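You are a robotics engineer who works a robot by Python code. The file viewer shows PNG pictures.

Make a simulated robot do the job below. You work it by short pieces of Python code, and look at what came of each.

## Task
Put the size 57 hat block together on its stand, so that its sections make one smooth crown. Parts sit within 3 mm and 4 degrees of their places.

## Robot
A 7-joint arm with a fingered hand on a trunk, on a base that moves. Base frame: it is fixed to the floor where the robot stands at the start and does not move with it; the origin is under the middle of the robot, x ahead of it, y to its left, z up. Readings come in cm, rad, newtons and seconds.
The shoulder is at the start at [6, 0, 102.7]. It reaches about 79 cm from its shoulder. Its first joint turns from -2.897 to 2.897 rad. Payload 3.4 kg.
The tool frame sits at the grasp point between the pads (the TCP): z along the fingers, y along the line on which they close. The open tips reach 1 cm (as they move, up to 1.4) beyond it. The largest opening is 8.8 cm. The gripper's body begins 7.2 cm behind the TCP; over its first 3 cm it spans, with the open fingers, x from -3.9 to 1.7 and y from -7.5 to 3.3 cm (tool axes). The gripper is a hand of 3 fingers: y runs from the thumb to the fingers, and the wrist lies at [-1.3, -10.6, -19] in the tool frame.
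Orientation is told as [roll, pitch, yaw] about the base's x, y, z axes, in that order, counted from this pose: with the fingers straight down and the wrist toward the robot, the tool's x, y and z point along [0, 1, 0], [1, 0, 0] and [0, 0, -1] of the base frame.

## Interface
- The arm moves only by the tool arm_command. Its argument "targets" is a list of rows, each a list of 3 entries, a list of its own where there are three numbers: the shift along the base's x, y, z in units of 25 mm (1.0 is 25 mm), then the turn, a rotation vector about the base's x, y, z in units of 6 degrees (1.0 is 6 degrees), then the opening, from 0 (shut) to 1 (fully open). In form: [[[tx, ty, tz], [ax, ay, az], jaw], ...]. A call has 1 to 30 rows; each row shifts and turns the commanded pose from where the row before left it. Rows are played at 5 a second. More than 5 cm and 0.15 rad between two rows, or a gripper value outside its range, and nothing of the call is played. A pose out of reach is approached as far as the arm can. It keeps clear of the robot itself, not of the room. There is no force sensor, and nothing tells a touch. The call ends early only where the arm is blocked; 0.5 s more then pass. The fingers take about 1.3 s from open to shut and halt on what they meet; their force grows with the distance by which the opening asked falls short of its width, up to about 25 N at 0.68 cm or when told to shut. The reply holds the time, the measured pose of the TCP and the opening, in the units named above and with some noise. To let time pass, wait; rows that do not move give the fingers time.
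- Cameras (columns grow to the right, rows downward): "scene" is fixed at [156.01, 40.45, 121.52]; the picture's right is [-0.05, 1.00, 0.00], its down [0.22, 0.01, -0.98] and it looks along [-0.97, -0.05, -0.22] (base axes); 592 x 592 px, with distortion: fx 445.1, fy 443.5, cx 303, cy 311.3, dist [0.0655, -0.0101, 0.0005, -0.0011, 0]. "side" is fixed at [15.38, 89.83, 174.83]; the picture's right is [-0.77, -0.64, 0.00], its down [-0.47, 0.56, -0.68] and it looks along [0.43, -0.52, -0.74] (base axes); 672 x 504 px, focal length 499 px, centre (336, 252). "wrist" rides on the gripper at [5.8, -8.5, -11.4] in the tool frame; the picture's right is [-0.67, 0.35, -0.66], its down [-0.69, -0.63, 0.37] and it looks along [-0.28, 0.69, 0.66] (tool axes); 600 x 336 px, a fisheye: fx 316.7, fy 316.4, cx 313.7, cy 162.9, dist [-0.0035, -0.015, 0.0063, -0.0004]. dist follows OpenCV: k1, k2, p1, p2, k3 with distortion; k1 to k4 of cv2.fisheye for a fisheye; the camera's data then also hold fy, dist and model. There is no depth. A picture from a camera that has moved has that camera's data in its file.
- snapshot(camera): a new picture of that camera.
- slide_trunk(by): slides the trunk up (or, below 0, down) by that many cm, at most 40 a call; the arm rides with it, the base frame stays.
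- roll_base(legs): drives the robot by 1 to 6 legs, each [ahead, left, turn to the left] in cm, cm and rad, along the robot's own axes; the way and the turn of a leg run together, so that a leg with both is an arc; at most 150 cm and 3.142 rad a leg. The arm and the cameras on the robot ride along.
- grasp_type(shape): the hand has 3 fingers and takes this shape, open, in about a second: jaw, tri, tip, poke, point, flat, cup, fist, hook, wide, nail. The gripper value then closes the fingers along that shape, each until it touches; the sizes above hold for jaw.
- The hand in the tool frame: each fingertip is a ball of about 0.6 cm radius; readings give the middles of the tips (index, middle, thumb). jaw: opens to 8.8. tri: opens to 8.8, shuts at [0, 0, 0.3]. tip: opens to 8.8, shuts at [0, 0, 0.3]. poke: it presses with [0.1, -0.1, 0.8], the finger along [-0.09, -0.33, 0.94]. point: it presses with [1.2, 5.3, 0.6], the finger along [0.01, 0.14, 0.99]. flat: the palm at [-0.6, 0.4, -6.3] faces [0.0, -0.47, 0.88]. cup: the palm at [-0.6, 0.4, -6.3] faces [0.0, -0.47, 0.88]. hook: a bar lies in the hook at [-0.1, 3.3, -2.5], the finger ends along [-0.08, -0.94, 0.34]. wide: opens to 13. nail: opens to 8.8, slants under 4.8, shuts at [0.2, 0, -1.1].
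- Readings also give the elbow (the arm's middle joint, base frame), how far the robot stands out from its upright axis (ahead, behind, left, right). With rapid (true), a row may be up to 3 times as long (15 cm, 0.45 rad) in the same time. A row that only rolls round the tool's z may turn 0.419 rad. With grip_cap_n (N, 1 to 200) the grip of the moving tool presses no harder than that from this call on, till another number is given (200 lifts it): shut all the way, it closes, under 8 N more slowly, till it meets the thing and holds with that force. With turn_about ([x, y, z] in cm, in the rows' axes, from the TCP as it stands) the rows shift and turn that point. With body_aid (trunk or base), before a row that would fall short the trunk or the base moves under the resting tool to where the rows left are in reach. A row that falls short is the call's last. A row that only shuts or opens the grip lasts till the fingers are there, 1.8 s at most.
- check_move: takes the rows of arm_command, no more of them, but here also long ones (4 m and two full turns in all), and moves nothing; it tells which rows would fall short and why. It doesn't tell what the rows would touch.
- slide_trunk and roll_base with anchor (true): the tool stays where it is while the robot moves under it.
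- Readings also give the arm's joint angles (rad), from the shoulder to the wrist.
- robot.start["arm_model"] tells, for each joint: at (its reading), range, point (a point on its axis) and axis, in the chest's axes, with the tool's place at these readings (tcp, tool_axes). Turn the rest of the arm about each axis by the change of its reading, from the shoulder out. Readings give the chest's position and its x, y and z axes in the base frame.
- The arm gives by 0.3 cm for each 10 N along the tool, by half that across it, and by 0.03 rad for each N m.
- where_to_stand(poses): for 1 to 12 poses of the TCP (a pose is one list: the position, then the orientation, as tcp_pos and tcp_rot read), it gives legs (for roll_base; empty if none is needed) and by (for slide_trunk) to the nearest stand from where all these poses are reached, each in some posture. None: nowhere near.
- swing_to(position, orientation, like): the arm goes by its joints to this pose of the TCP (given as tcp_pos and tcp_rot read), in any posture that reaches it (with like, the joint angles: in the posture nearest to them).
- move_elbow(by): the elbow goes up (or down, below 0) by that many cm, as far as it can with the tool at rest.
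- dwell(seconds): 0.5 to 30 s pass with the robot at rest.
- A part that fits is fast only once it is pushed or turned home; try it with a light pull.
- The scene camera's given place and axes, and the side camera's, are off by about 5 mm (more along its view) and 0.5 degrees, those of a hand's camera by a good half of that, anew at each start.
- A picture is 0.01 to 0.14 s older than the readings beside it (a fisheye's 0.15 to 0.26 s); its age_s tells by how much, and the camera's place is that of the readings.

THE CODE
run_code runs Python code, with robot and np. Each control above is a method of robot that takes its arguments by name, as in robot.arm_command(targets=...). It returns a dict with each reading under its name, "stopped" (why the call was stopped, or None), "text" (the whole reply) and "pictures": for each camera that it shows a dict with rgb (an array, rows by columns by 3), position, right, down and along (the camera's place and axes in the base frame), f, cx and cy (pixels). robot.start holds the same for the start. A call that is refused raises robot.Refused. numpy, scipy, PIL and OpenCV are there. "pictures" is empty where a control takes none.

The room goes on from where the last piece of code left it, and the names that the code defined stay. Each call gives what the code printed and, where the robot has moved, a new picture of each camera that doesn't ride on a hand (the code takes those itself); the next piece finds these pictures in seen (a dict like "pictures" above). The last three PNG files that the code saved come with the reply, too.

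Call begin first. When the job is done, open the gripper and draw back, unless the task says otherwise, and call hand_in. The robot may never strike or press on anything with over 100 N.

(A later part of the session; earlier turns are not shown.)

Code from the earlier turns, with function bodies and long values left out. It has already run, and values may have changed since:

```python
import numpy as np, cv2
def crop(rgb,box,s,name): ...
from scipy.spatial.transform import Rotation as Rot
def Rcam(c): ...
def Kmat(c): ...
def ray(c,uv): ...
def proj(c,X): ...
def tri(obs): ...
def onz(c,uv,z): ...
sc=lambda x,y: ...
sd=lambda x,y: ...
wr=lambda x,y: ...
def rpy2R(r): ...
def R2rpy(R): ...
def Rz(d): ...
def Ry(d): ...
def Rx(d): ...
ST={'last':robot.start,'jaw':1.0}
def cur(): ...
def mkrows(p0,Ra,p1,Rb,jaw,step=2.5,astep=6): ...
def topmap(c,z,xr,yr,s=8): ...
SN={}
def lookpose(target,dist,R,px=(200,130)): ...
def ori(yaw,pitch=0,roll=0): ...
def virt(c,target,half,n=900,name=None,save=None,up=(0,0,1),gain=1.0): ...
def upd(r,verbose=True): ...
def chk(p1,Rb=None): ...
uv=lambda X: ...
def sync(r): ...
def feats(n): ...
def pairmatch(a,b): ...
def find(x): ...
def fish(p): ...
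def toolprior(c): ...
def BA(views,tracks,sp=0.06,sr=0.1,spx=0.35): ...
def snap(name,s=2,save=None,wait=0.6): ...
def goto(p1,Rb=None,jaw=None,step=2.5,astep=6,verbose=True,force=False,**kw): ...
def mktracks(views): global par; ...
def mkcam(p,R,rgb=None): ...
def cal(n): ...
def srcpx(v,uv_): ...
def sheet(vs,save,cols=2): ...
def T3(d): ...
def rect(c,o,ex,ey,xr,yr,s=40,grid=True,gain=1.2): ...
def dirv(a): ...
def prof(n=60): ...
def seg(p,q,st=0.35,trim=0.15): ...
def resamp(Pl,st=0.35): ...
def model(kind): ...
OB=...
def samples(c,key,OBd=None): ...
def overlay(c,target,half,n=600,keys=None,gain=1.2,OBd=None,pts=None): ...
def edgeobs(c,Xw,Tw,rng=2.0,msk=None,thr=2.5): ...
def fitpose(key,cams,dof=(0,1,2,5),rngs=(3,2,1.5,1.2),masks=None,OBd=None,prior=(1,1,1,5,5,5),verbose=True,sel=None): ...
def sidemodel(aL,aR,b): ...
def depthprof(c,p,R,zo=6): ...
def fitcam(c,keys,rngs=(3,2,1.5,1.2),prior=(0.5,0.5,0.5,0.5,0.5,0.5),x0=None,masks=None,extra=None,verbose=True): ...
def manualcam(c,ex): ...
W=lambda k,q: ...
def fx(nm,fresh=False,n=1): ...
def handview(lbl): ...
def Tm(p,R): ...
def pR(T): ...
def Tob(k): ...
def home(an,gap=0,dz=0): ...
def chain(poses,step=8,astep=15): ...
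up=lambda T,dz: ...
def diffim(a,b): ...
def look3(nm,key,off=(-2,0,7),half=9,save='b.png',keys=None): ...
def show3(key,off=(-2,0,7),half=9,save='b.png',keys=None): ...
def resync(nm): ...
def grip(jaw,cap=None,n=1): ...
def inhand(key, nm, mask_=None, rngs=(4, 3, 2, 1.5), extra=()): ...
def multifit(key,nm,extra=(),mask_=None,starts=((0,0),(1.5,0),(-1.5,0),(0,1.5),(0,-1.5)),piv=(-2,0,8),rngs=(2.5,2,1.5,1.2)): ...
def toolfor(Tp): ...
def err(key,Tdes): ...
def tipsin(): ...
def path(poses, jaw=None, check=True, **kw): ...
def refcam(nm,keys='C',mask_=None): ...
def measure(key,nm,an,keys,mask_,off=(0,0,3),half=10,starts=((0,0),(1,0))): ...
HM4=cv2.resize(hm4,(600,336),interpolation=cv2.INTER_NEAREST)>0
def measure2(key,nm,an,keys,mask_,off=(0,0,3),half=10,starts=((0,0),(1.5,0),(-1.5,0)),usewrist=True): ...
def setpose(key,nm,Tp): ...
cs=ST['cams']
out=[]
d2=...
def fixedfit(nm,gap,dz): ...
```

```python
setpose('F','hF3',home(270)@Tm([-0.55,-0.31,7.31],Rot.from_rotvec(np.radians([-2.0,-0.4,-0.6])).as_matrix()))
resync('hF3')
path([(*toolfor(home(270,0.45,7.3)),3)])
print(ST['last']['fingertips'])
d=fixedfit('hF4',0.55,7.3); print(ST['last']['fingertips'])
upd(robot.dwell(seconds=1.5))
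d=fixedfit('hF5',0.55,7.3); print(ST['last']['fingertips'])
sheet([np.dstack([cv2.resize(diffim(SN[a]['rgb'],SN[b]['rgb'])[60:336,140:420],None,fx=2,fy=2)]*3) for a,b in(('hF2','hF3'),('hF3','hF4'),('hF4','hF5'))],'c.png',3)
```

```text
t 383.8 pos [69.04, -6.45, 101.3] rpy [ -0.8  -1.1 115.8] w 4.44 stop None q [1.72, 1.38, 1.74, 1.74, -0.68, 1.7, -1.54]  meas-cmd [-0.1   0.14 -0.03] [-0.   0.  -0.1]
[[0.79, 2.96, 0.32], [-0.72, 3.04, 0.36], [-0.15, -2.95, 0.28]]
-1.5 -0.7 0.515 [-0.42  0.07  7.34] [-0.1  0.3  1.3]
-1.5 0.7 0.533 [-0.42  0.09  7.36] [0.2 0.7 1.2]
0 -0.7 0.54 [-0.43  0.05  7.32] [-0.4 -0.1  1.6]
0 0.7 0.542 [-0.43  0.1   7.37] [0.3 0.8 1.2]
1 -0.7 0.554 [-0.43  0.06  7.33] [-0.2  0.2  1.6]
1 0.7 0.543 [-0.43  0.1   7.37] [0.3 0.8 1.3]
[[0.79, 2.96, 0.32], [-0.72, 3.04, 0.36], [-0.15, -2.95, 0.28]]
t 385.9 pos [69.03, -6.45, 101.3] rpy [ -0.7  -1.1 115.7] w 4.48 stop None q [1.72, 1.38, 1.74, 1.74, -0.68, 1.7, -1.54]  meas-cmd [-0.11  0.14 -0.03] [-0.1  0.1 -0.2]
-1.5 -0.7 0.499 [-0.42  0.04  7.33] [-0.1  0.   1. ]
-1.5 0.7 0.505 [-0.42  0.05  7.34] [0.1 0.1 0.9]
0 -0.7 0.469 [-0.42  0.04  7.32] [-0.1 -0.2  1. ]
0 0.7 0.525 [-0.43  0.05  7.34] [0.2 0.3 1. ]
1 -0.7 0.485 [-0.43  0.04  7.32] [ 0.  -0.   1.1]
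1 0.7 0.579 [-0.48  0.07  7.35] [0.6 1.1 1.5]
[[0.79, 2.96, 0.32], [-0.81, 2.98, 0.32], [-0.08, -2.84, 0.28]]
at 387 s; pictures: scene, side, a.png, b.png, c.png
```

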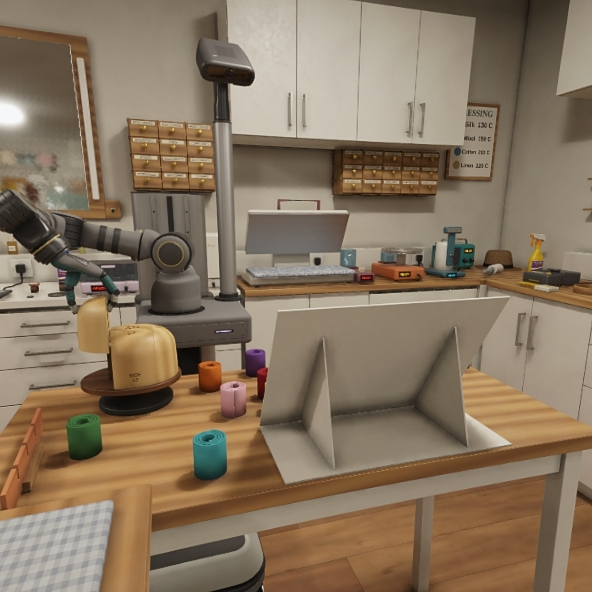

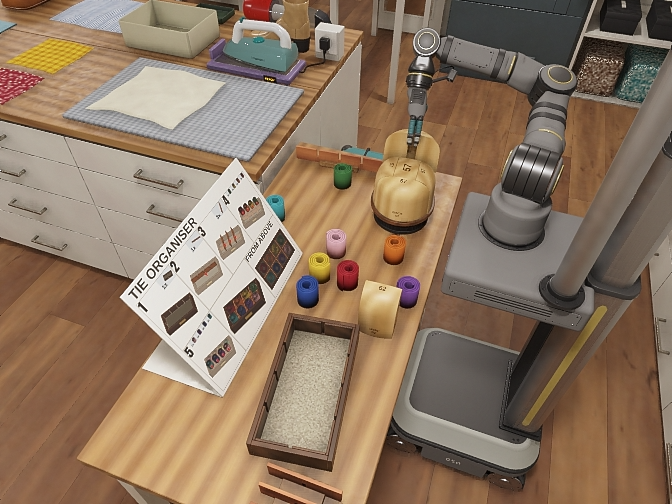

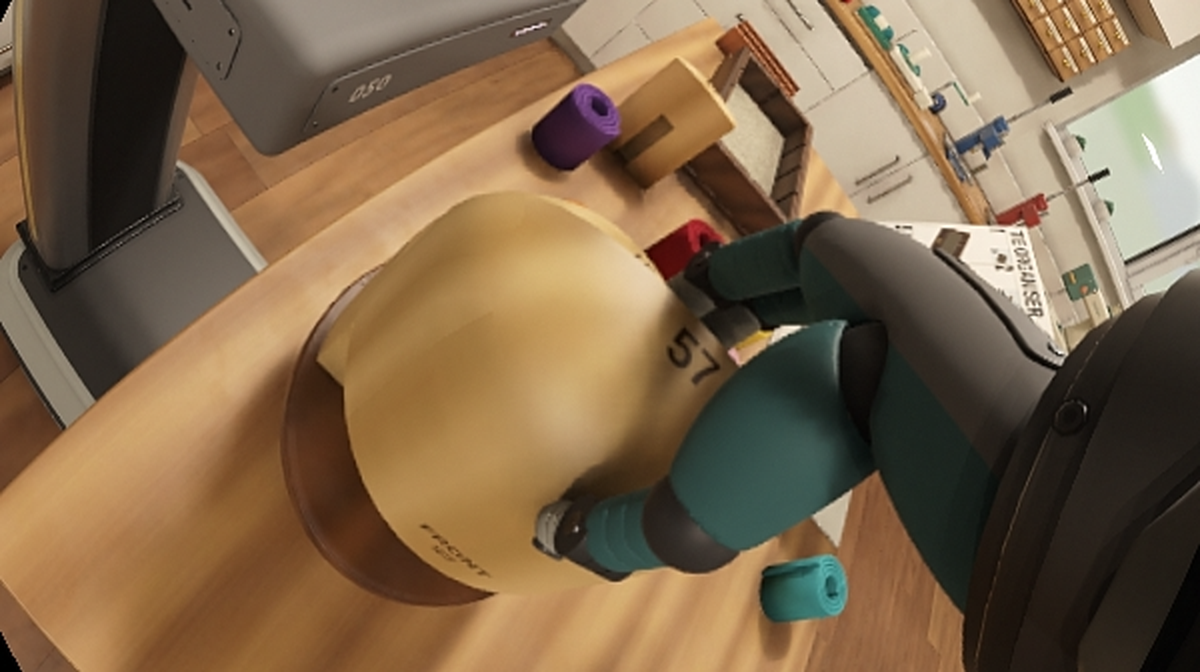

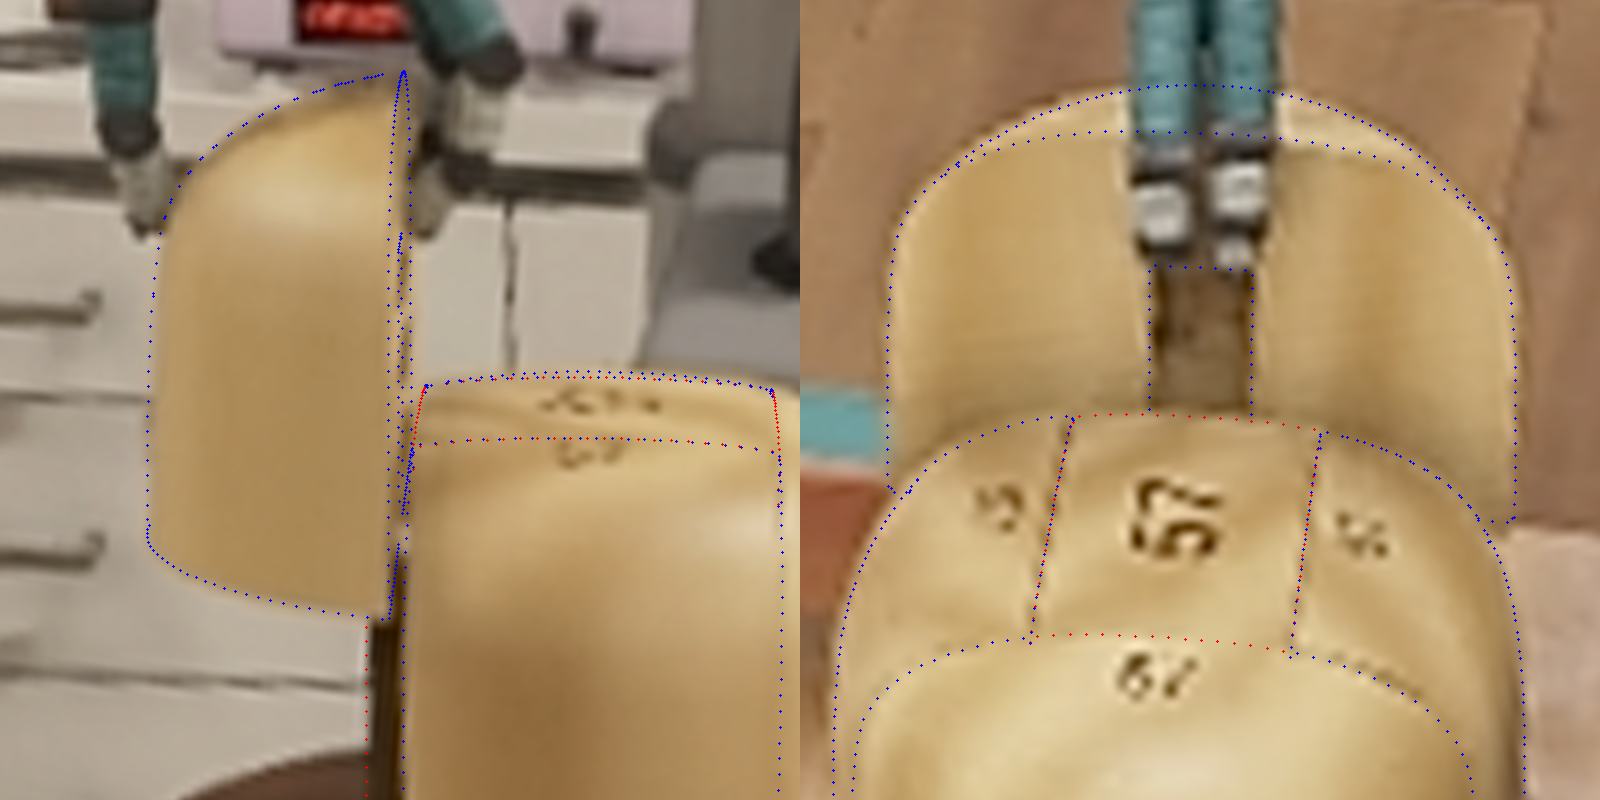

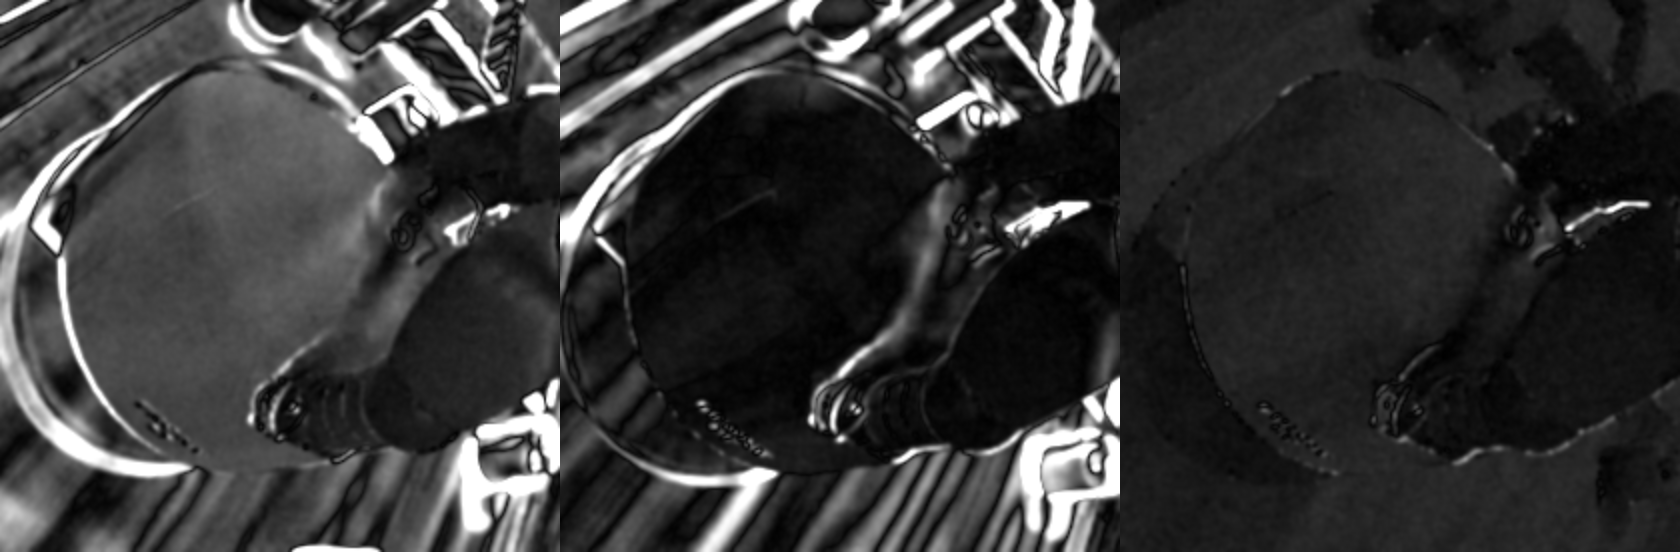

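```python
setpose('F','hF5',home(270)@Tm([-0.42,0.05,7.32],Rz(0.7)))
resync('hF5')
path([(*toolfor(home(270,0.03,7.25)),2),(*toolfor(home(270,0.03,4.7)),8)])
d=fixedfit('hF6',0.03,4.7); print(ST['last']['fingertips'])
setpose('F','hF6',home(270)@d); tipsin()
```

```text
t 388.9 pos [68.76, -6.17, 98.8] rpy [ -0.9  -1.  115.3] w 4.47 stop None q [1.74, 1.42, 1.7, 1.79, -0.73, 1.65, -1.55]  meas-cmd [-0.17  0.02  0.09] [-0.1 -0.1  0.3]
-1.5 -0.7 0.425 [-0.12  0.14  4.67] [ 1.1  0.5 -0.5]
-1.5 0.7 0.419 [-0.13  0.14  4.67] [ 1.2  0.5 -0.5]
0 -0.7 0.428 [-0.13  0.13  4.66] [ 1.1  0.4 -0.4]
0 0.7 0.418 [-0.13  0.13  4.66] [ 1.   0.5 -0.5]
1 -0.7 0.519 [-0.07  0.06  4.64] [ 0.5 -0.5  1.1]
1 0.7 0.546 [-0.12  0.06  4.64] [0.8 0.1 2.2]
[[0.79, 2.96, 0.32], [-0.89, 2.93, 0.28], [0.02, -2.93, 0.27]]
   tips in piece [[0.35, 0.88, 7.57], [0.38, -0.8, 7.66], [-5.51, -0.09, 7.49]]
at 389 s; pictures: scene, side, a.png, b.png
```

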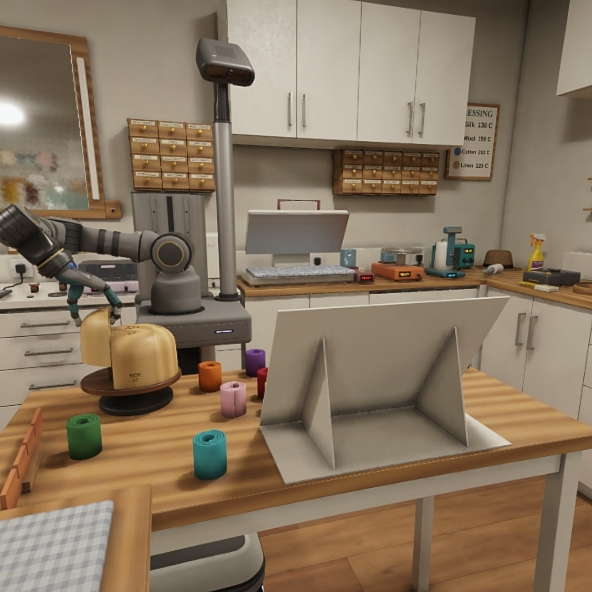

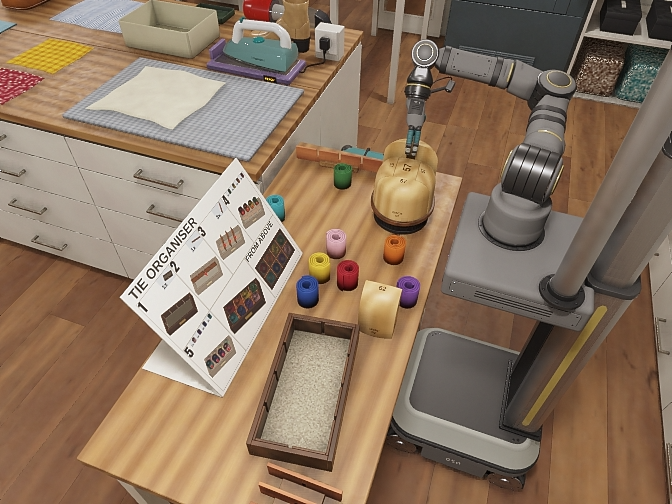

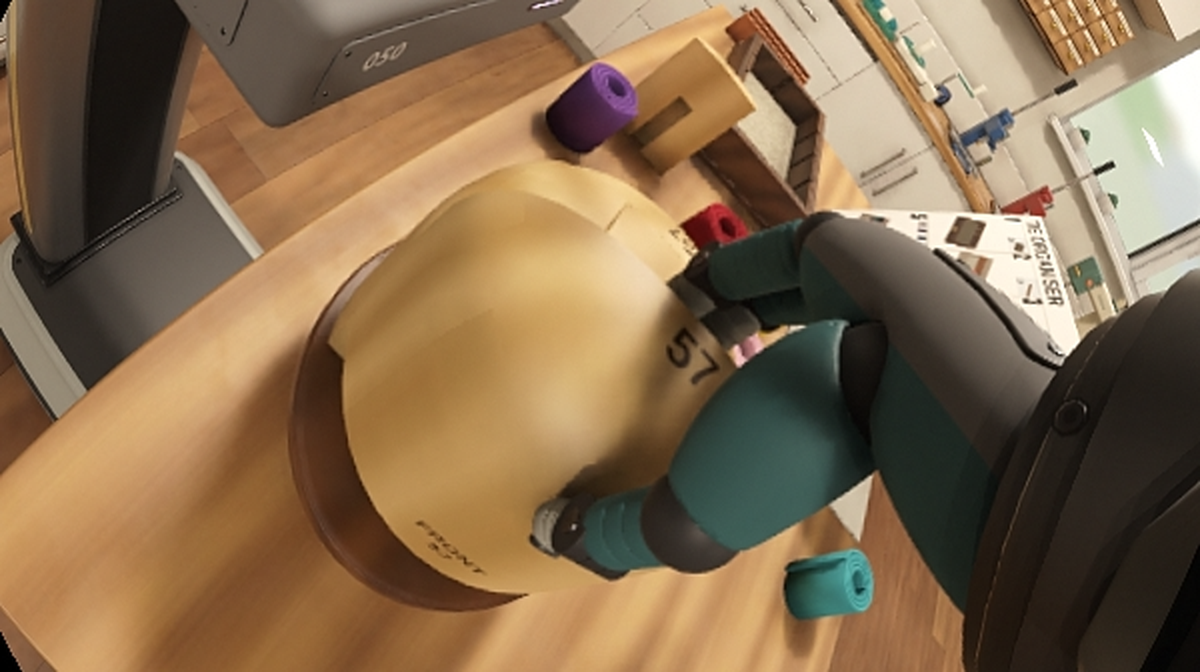

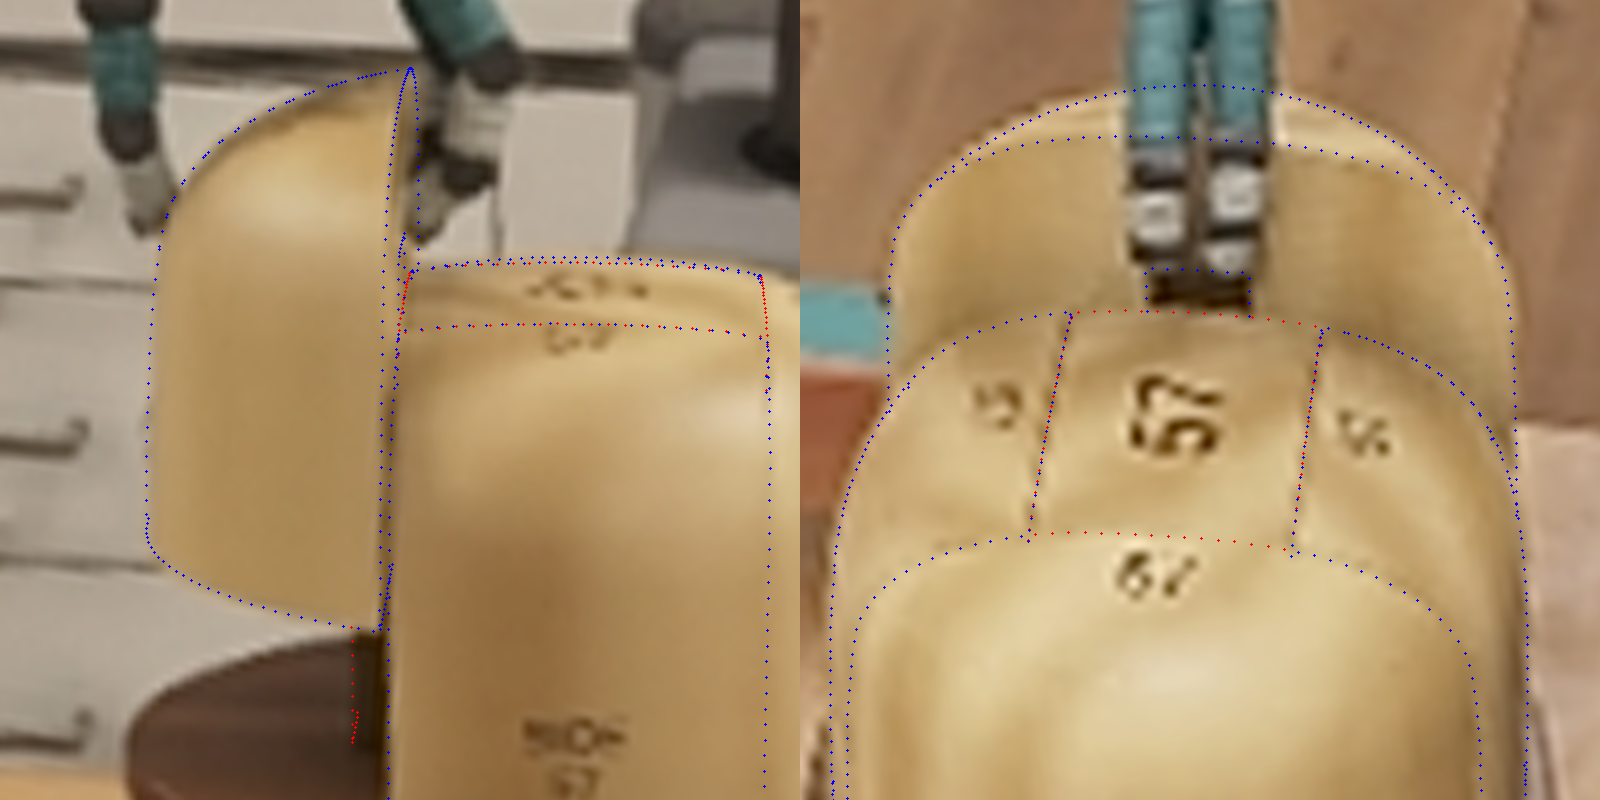

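```python
p,R=ST['cmd']
path([(p+[0,0,-1.15],R,4)])
ims=[virt(fx('scene',True,2),W('C',[0,-4,7]),9,600,gain=1.2)]
for cap in(6,4,3,2.3,1.6,1):
    grip(0,cap,3); upd(robot.dwell(seconds=0.7),False); ims.append(virt(fx('scene',True),W('C',[0,-4,7]),9,600,gain=1.2))
    if ST['last']['gripper_width']<3.6: break
sheet([ims[0]]+ims[-2:],'b.png',3); snap('hF7',2,'a.png',wait=0); print(ST['last']['fingertips'])
```

```text
t 390.6 pos [68.81, -6.16, 97.75] rpy [ -0.9  -1.  115.3] w 4.47 stop None q [1.74, 1.44, 1.67, 1.8, -0.75, 1.63, -1.56]  meas-cmd [-0.12  0.03  0.19] [-0.1 -0.1  0.3]
t 391.8 pos [68.8, -6.12, 97.72] rpy [ -0.9  -1.  115.3] w 4.58 stop None q [1.74, 1.44, 1.67, 1.8, -0.75, 1.63, -1.56]  meas-cmd [-0.13  0.07  0.16] [-0.1 -0.1  0.3]
   tips [[0.79, 2.96, 0.32], [-0.87, 3.01, 0.36], [-0.02, -3.01, 0.16]]
t 393.6 pos [68.75, -5.9, 97.67] rpy [ -0.7  -1.4 115.3] w 3.14 stop None q [1.74, 1.44, 1.67, 1.8, -0.74, 1.63, -1.56]  meas-cmd [-0.18  0.29  0.11] [0.2 0.1 0.3]
   tips [[0.71, 2.44, 0.41], [-0.82, 2.45, 0.3], [0.04, -1.73, 0.2]]
[[0.67, 2.42, 0.28], [-0.82, 2.45, 0.3], [0.06, -1.84, 0.16]]
at 396 s; pictures: scene, side, b.png, a.png
```

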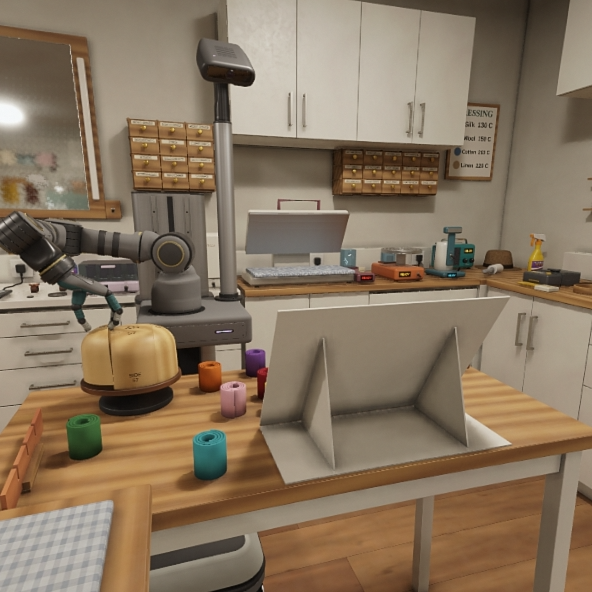

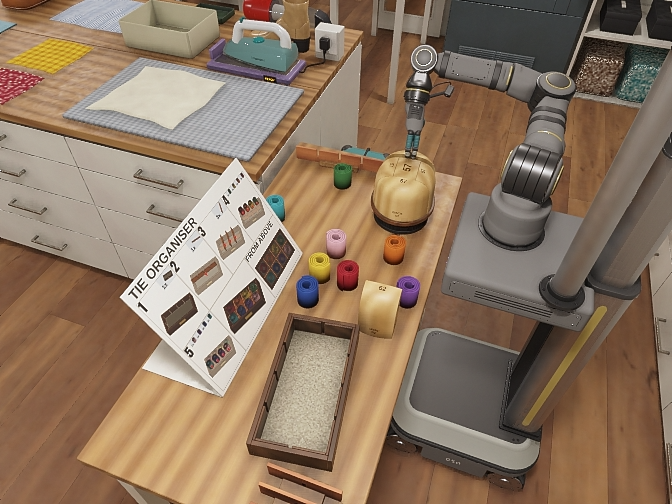

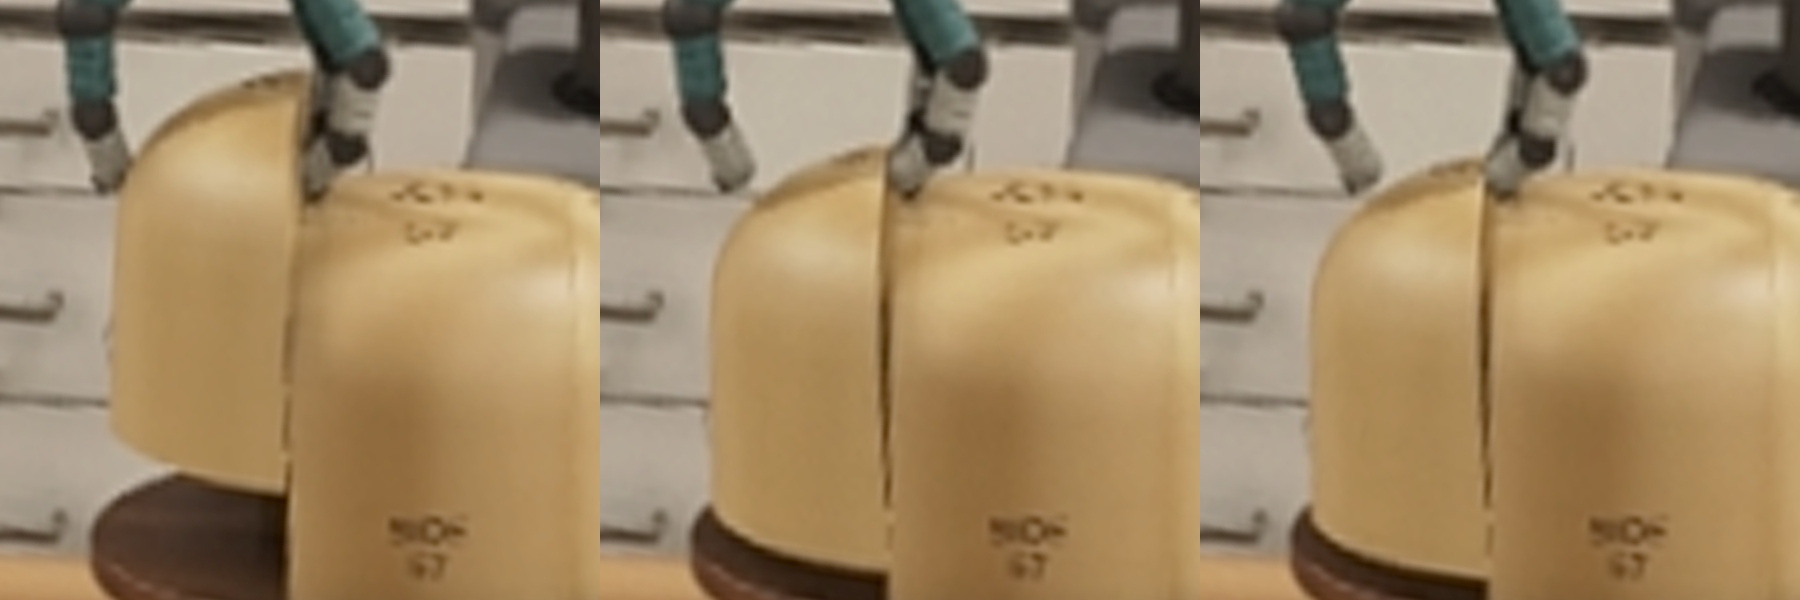

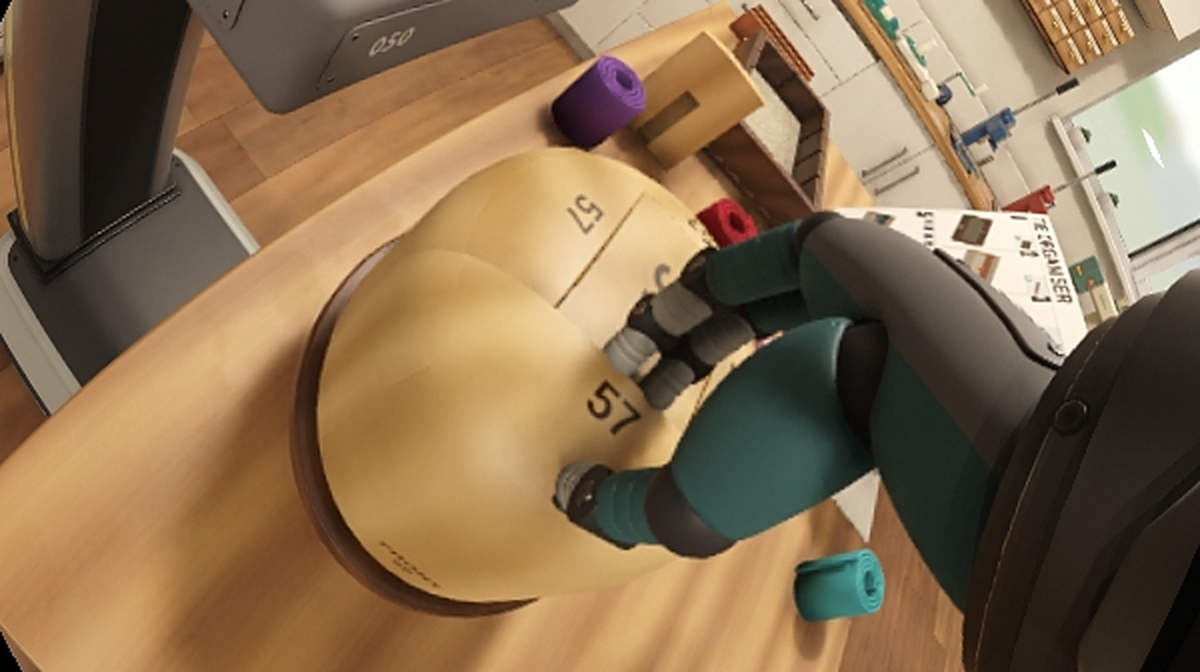

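```python
grip(0.55,None,2); upd(robot.dwell(seconds=0.6),False)
im1=virt(fx('scene',True,2),W('C',[0,-4,6]),9,700,gain=1.2)
p,R=ST['cmd']; goto(p+[0,0,5],step=1)
OB['F'][1],OB['F'][2]=pR(home(270))
im2=virt(fx('scene',True,2),W('C',[0,-4,6]),9,700,gain=1.2)
sheet([im1,im2],'b.png'); snap('rF',2,'a.png');
```

```text
t 398.7 pos [68.71, -6.16, 97.63] rpy [ -0.8  -1.2 115.2] w 4.78 stop None q [1.74, 1.44, 1.67, 1.8, -0.75, 1.63, -1.56]  meas-cmd [-0.22  0.03  0.07] [ 0.1 -0.   0.2]
   tips [[0.77, 2.99, 0.31], [-0.68, 2.96, 0.3], [-0.02, -3.09, 0.29]]
t 400.8 pos [68.69, -6.26, 102.73] rpy [ -0.8  -1.2 115.2] w 4.82 stop None q [1.72, 1.36, 1.77, 1.74, -0.65, 1.71, -1.51]  meas-cmd [-0.24 -0.07  0.17] [ 0.1 -0.   0.2]
    elbow [44.93, -24.18, 116.07]
at 401 s; pictures: scene, side, b.png, a.png
```

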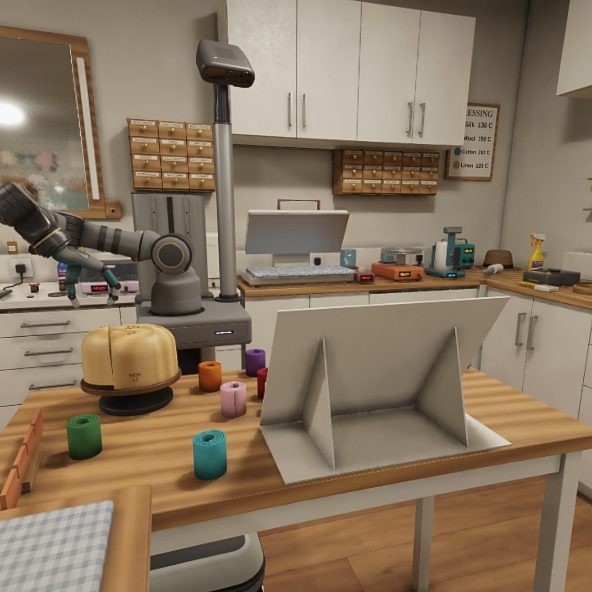

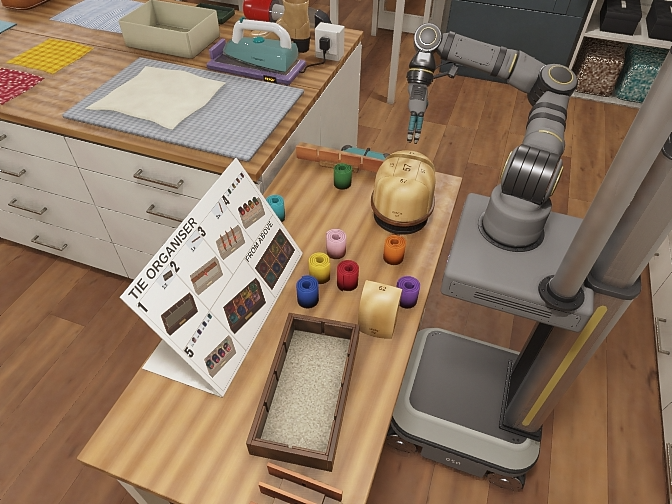

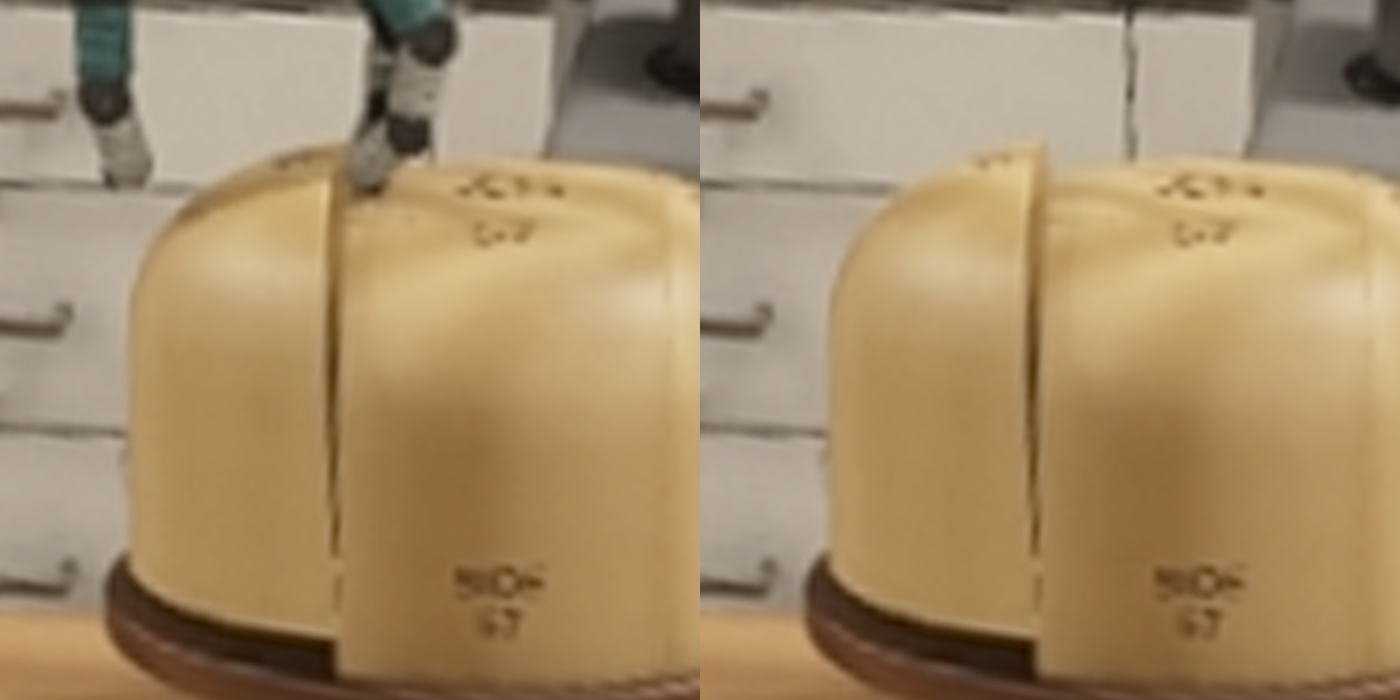

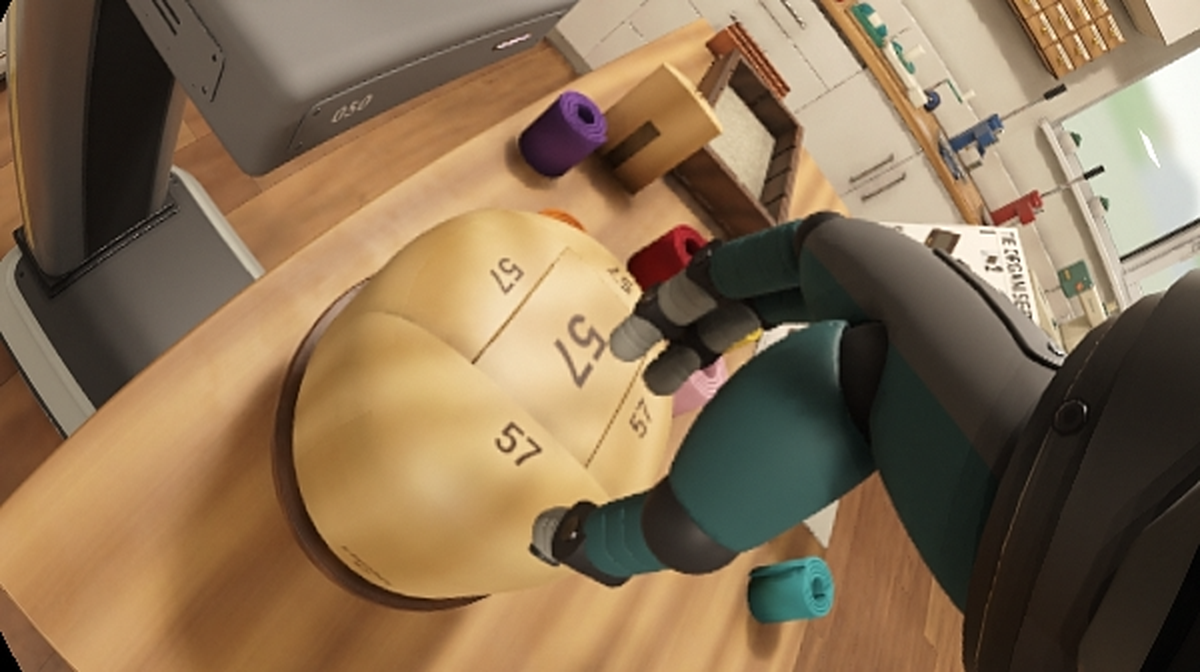

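```python
resync('rF')
grip(0,15,2)
Tp=lambda dz:pR(home(270)@Tm([-1.1,0,11.0+dz],ori(0)))
goto(*Tp(1.6),step=1)
ims=[]
def prof_(): 
    upd(robot.dwell(seconds=0.5),False); ims.append(virt(fx('scene',True,2),W('C',[0,-4,6]),8,600,gain=1.2)); print('   tips',ST['last']['fingertips'],'dz',(np.linalg.inv(home(270))@np.r_[cur()[0],1])[:3].round(2))
prof_()
path([(*Tp(0.9),3)]); prof_()
path([(*Tp(0.45),3)]); prof_()
sheet(ims,'b.png',3)
```

```text
t 404.1 pos [68.69, -6.26, 102.72] rpy [ -0.8  -1.2 115.2] w 0.0 stop None q [1.72, 1.36, 1.77, 1.74, -0.65, 1.71, -1.51]  meas-cmd [-0.09 -0.03  0.02] [ 0. -0. -0.]
   tips [[0.7, 0.17, 0.31], [-0.94, -0.11, 0.13], [-0.01, 0.0, 0.12]]
t 405.5 pos [68.37, -4.79, 98.81] rpy [ -0.3   0.3 113.6] w 0.0 stop None q [1.74, 1.39, 1.7, 1.85, -0.72, 1.59, -1.49]  meas-cmd [ 0.13  0.03 -0.06] [-0.1 -0.4 -0.3]
    elbow [44.58, -24.83, 114.84]
   tips [[0.7, 0.17, 0.31], [-0.99, -0.14, 0.07], [-0.12, 0.2, -0.03]] dz [-1.11 -0.12 12.55]
t 406.9 pos [68.24, -4.83, 98.05] rpy [ -0.2   0.3 113.6] w 0.0 stop None q [1.74, 1.4, 1.69, 1.86, -0.73, 1.58, -1.49]  meas-cmd [-0.   -0.01 -0.12] [-0.2 -0.3 -0.3]
   tips [[0.7, 0.17, 0.31], [-0.99, -0.14, 0.07], [-0.12, 0.2, -0.03]] dz [-1.1   0.   11.78]
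t 408.3 pos [68.22, -4.85, 97.65] rpy [ -0.3   0.3 113.6] w 0.0 stop None q [1.75, 1.4, 1.68, 1.86, -0.74, 1.57, -1.5]  meas-cmd [-0.02 -0.03 -0.07] [-0.1 -0.4 -0.3]
   tips [[0.7, 0.17, 0.31], [-0.99, -0.14, 0.07], [-0.12, 0.2, -0.03]] dz [-1.11  0.03 11.38]
at 409 s; pictures: scene, side, b.png
```

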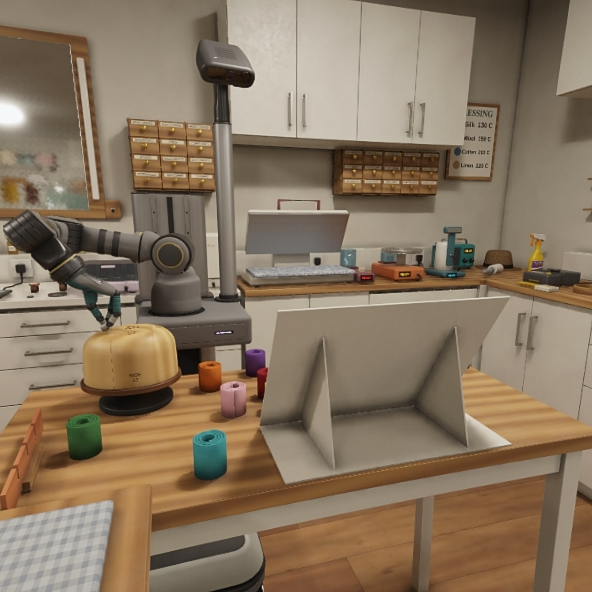

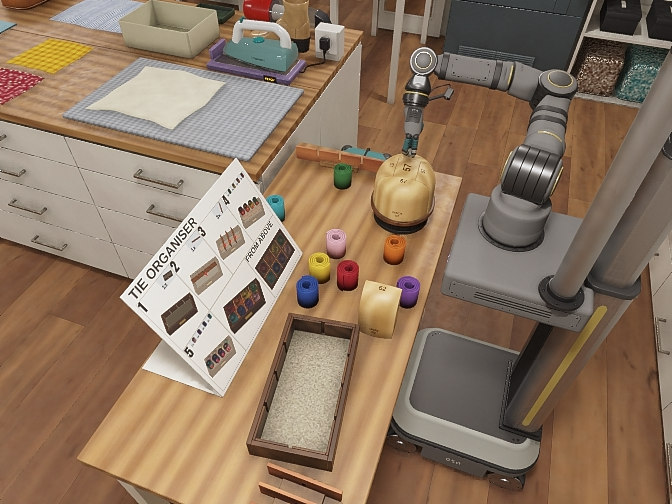

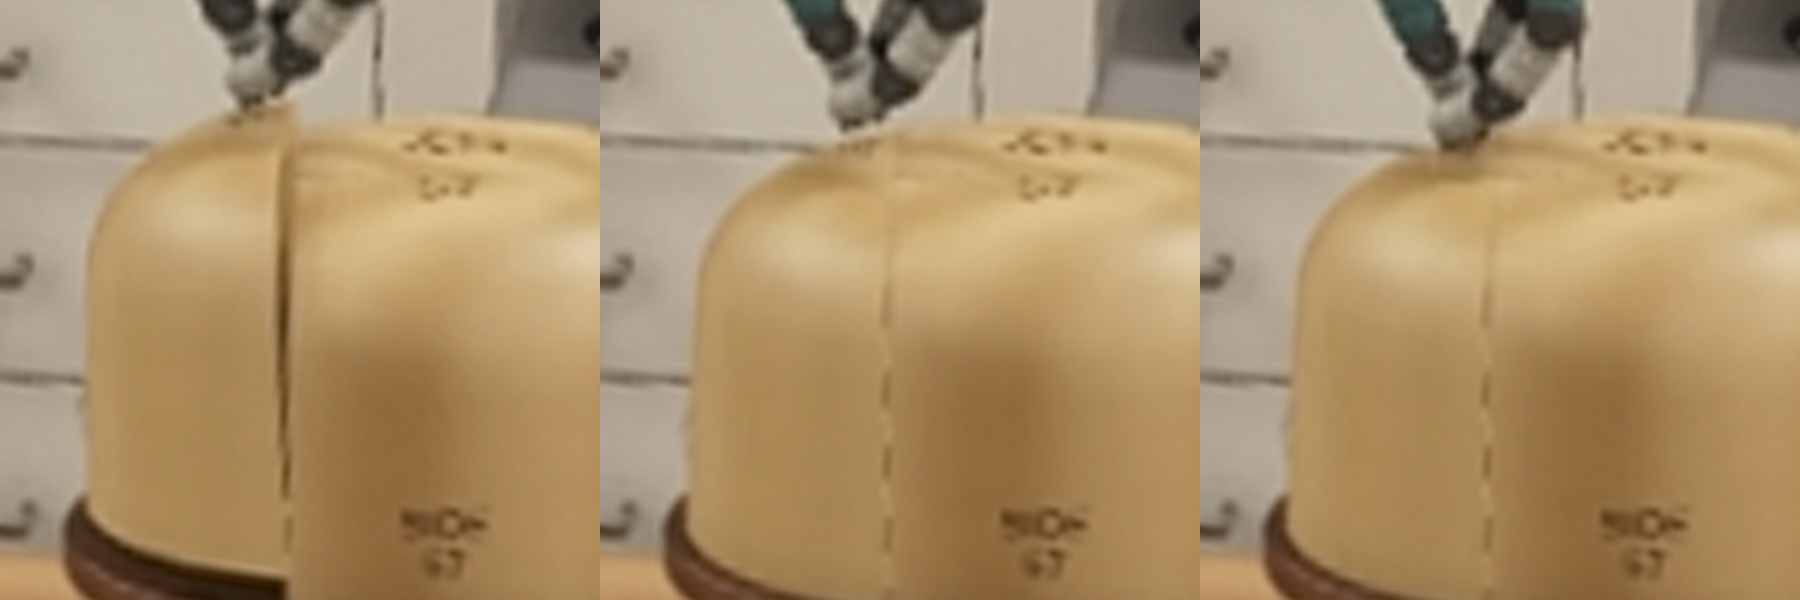

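```python
p,R=ST['cmd']; goto(p+[0,0,7],step=1.5); grip(1,None,2)
Cc=W('C',[0,0,5]); fin=[]
for nm,yaw,pitch,dist in(('z1',120,0,31),('z2',65,0,31),('z3',25,33,30),('z4',-30,5,31),('z5',-80,0,31),('z6',-125,0,31)):
    R=ori(yaw,pitch); q=lookpose(Cc,dist,R,px=(200,150)); q[2]=max(q[2],102)
    try: goto(q,R,verbose=False); snap(nm); fin.append(nm)
    except RuntimeError as e: print(nm,q,str(e)[:200])
sheet([virt(cal(n),Cc,11,600,gain=1.1) for n in fin[:3]],'a.png',3)
sheet([virt(cal(n),Cc,11,600,gain=1.1) for n in fin[3:]],'b.png',3)
sheet([overlay(c,Cc,11.5,750,list('CASBF')) for c in(fx('scene',True,2),fx('side',True,2))],'c.png')
```

```text
t 410.2 pos [68.24, -4.71, 104.82] rpy [ -0.3   0.3 113.6] w 0.0 stop None q [1.72, 1.32, 1.82, 1.78, -0.63, 1.69, -1.43]  meas-cmd [-0.    0.11  0.1 ] [-0.1 -0.4 -0.3]
    elbow [44.87, -24.34, 117.11]
t 415.5 pos [68.29, -4.74, 104.81] rpy [ -0.3   0.3 113.6] w 8.13 stop None q [1.72, 1.32, 1.82, 1.78, -0.63, 1.69, -1.44]  meas-cmd [0.05 0.08 0.09] [-0.1 -0.4 -0.3]
   tips [[0.72, 4.8, 0.3], [-0.78, 5.0, 0.4], [0.01, -5.0, 0.13]]
z4 [ 56.90527606  -1.40491264 106.57656167] would fall short: row 4 (row 4: joint 4 at its end (1 is at the shoulder); short by 2.4 cm and 0.192 rad; the last pose is in reach with the trunk moved by -5.0 cm; with body_aid the robot looks for a
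at 436 s; pictures: scene, side, a.png, b.png, c.png
```

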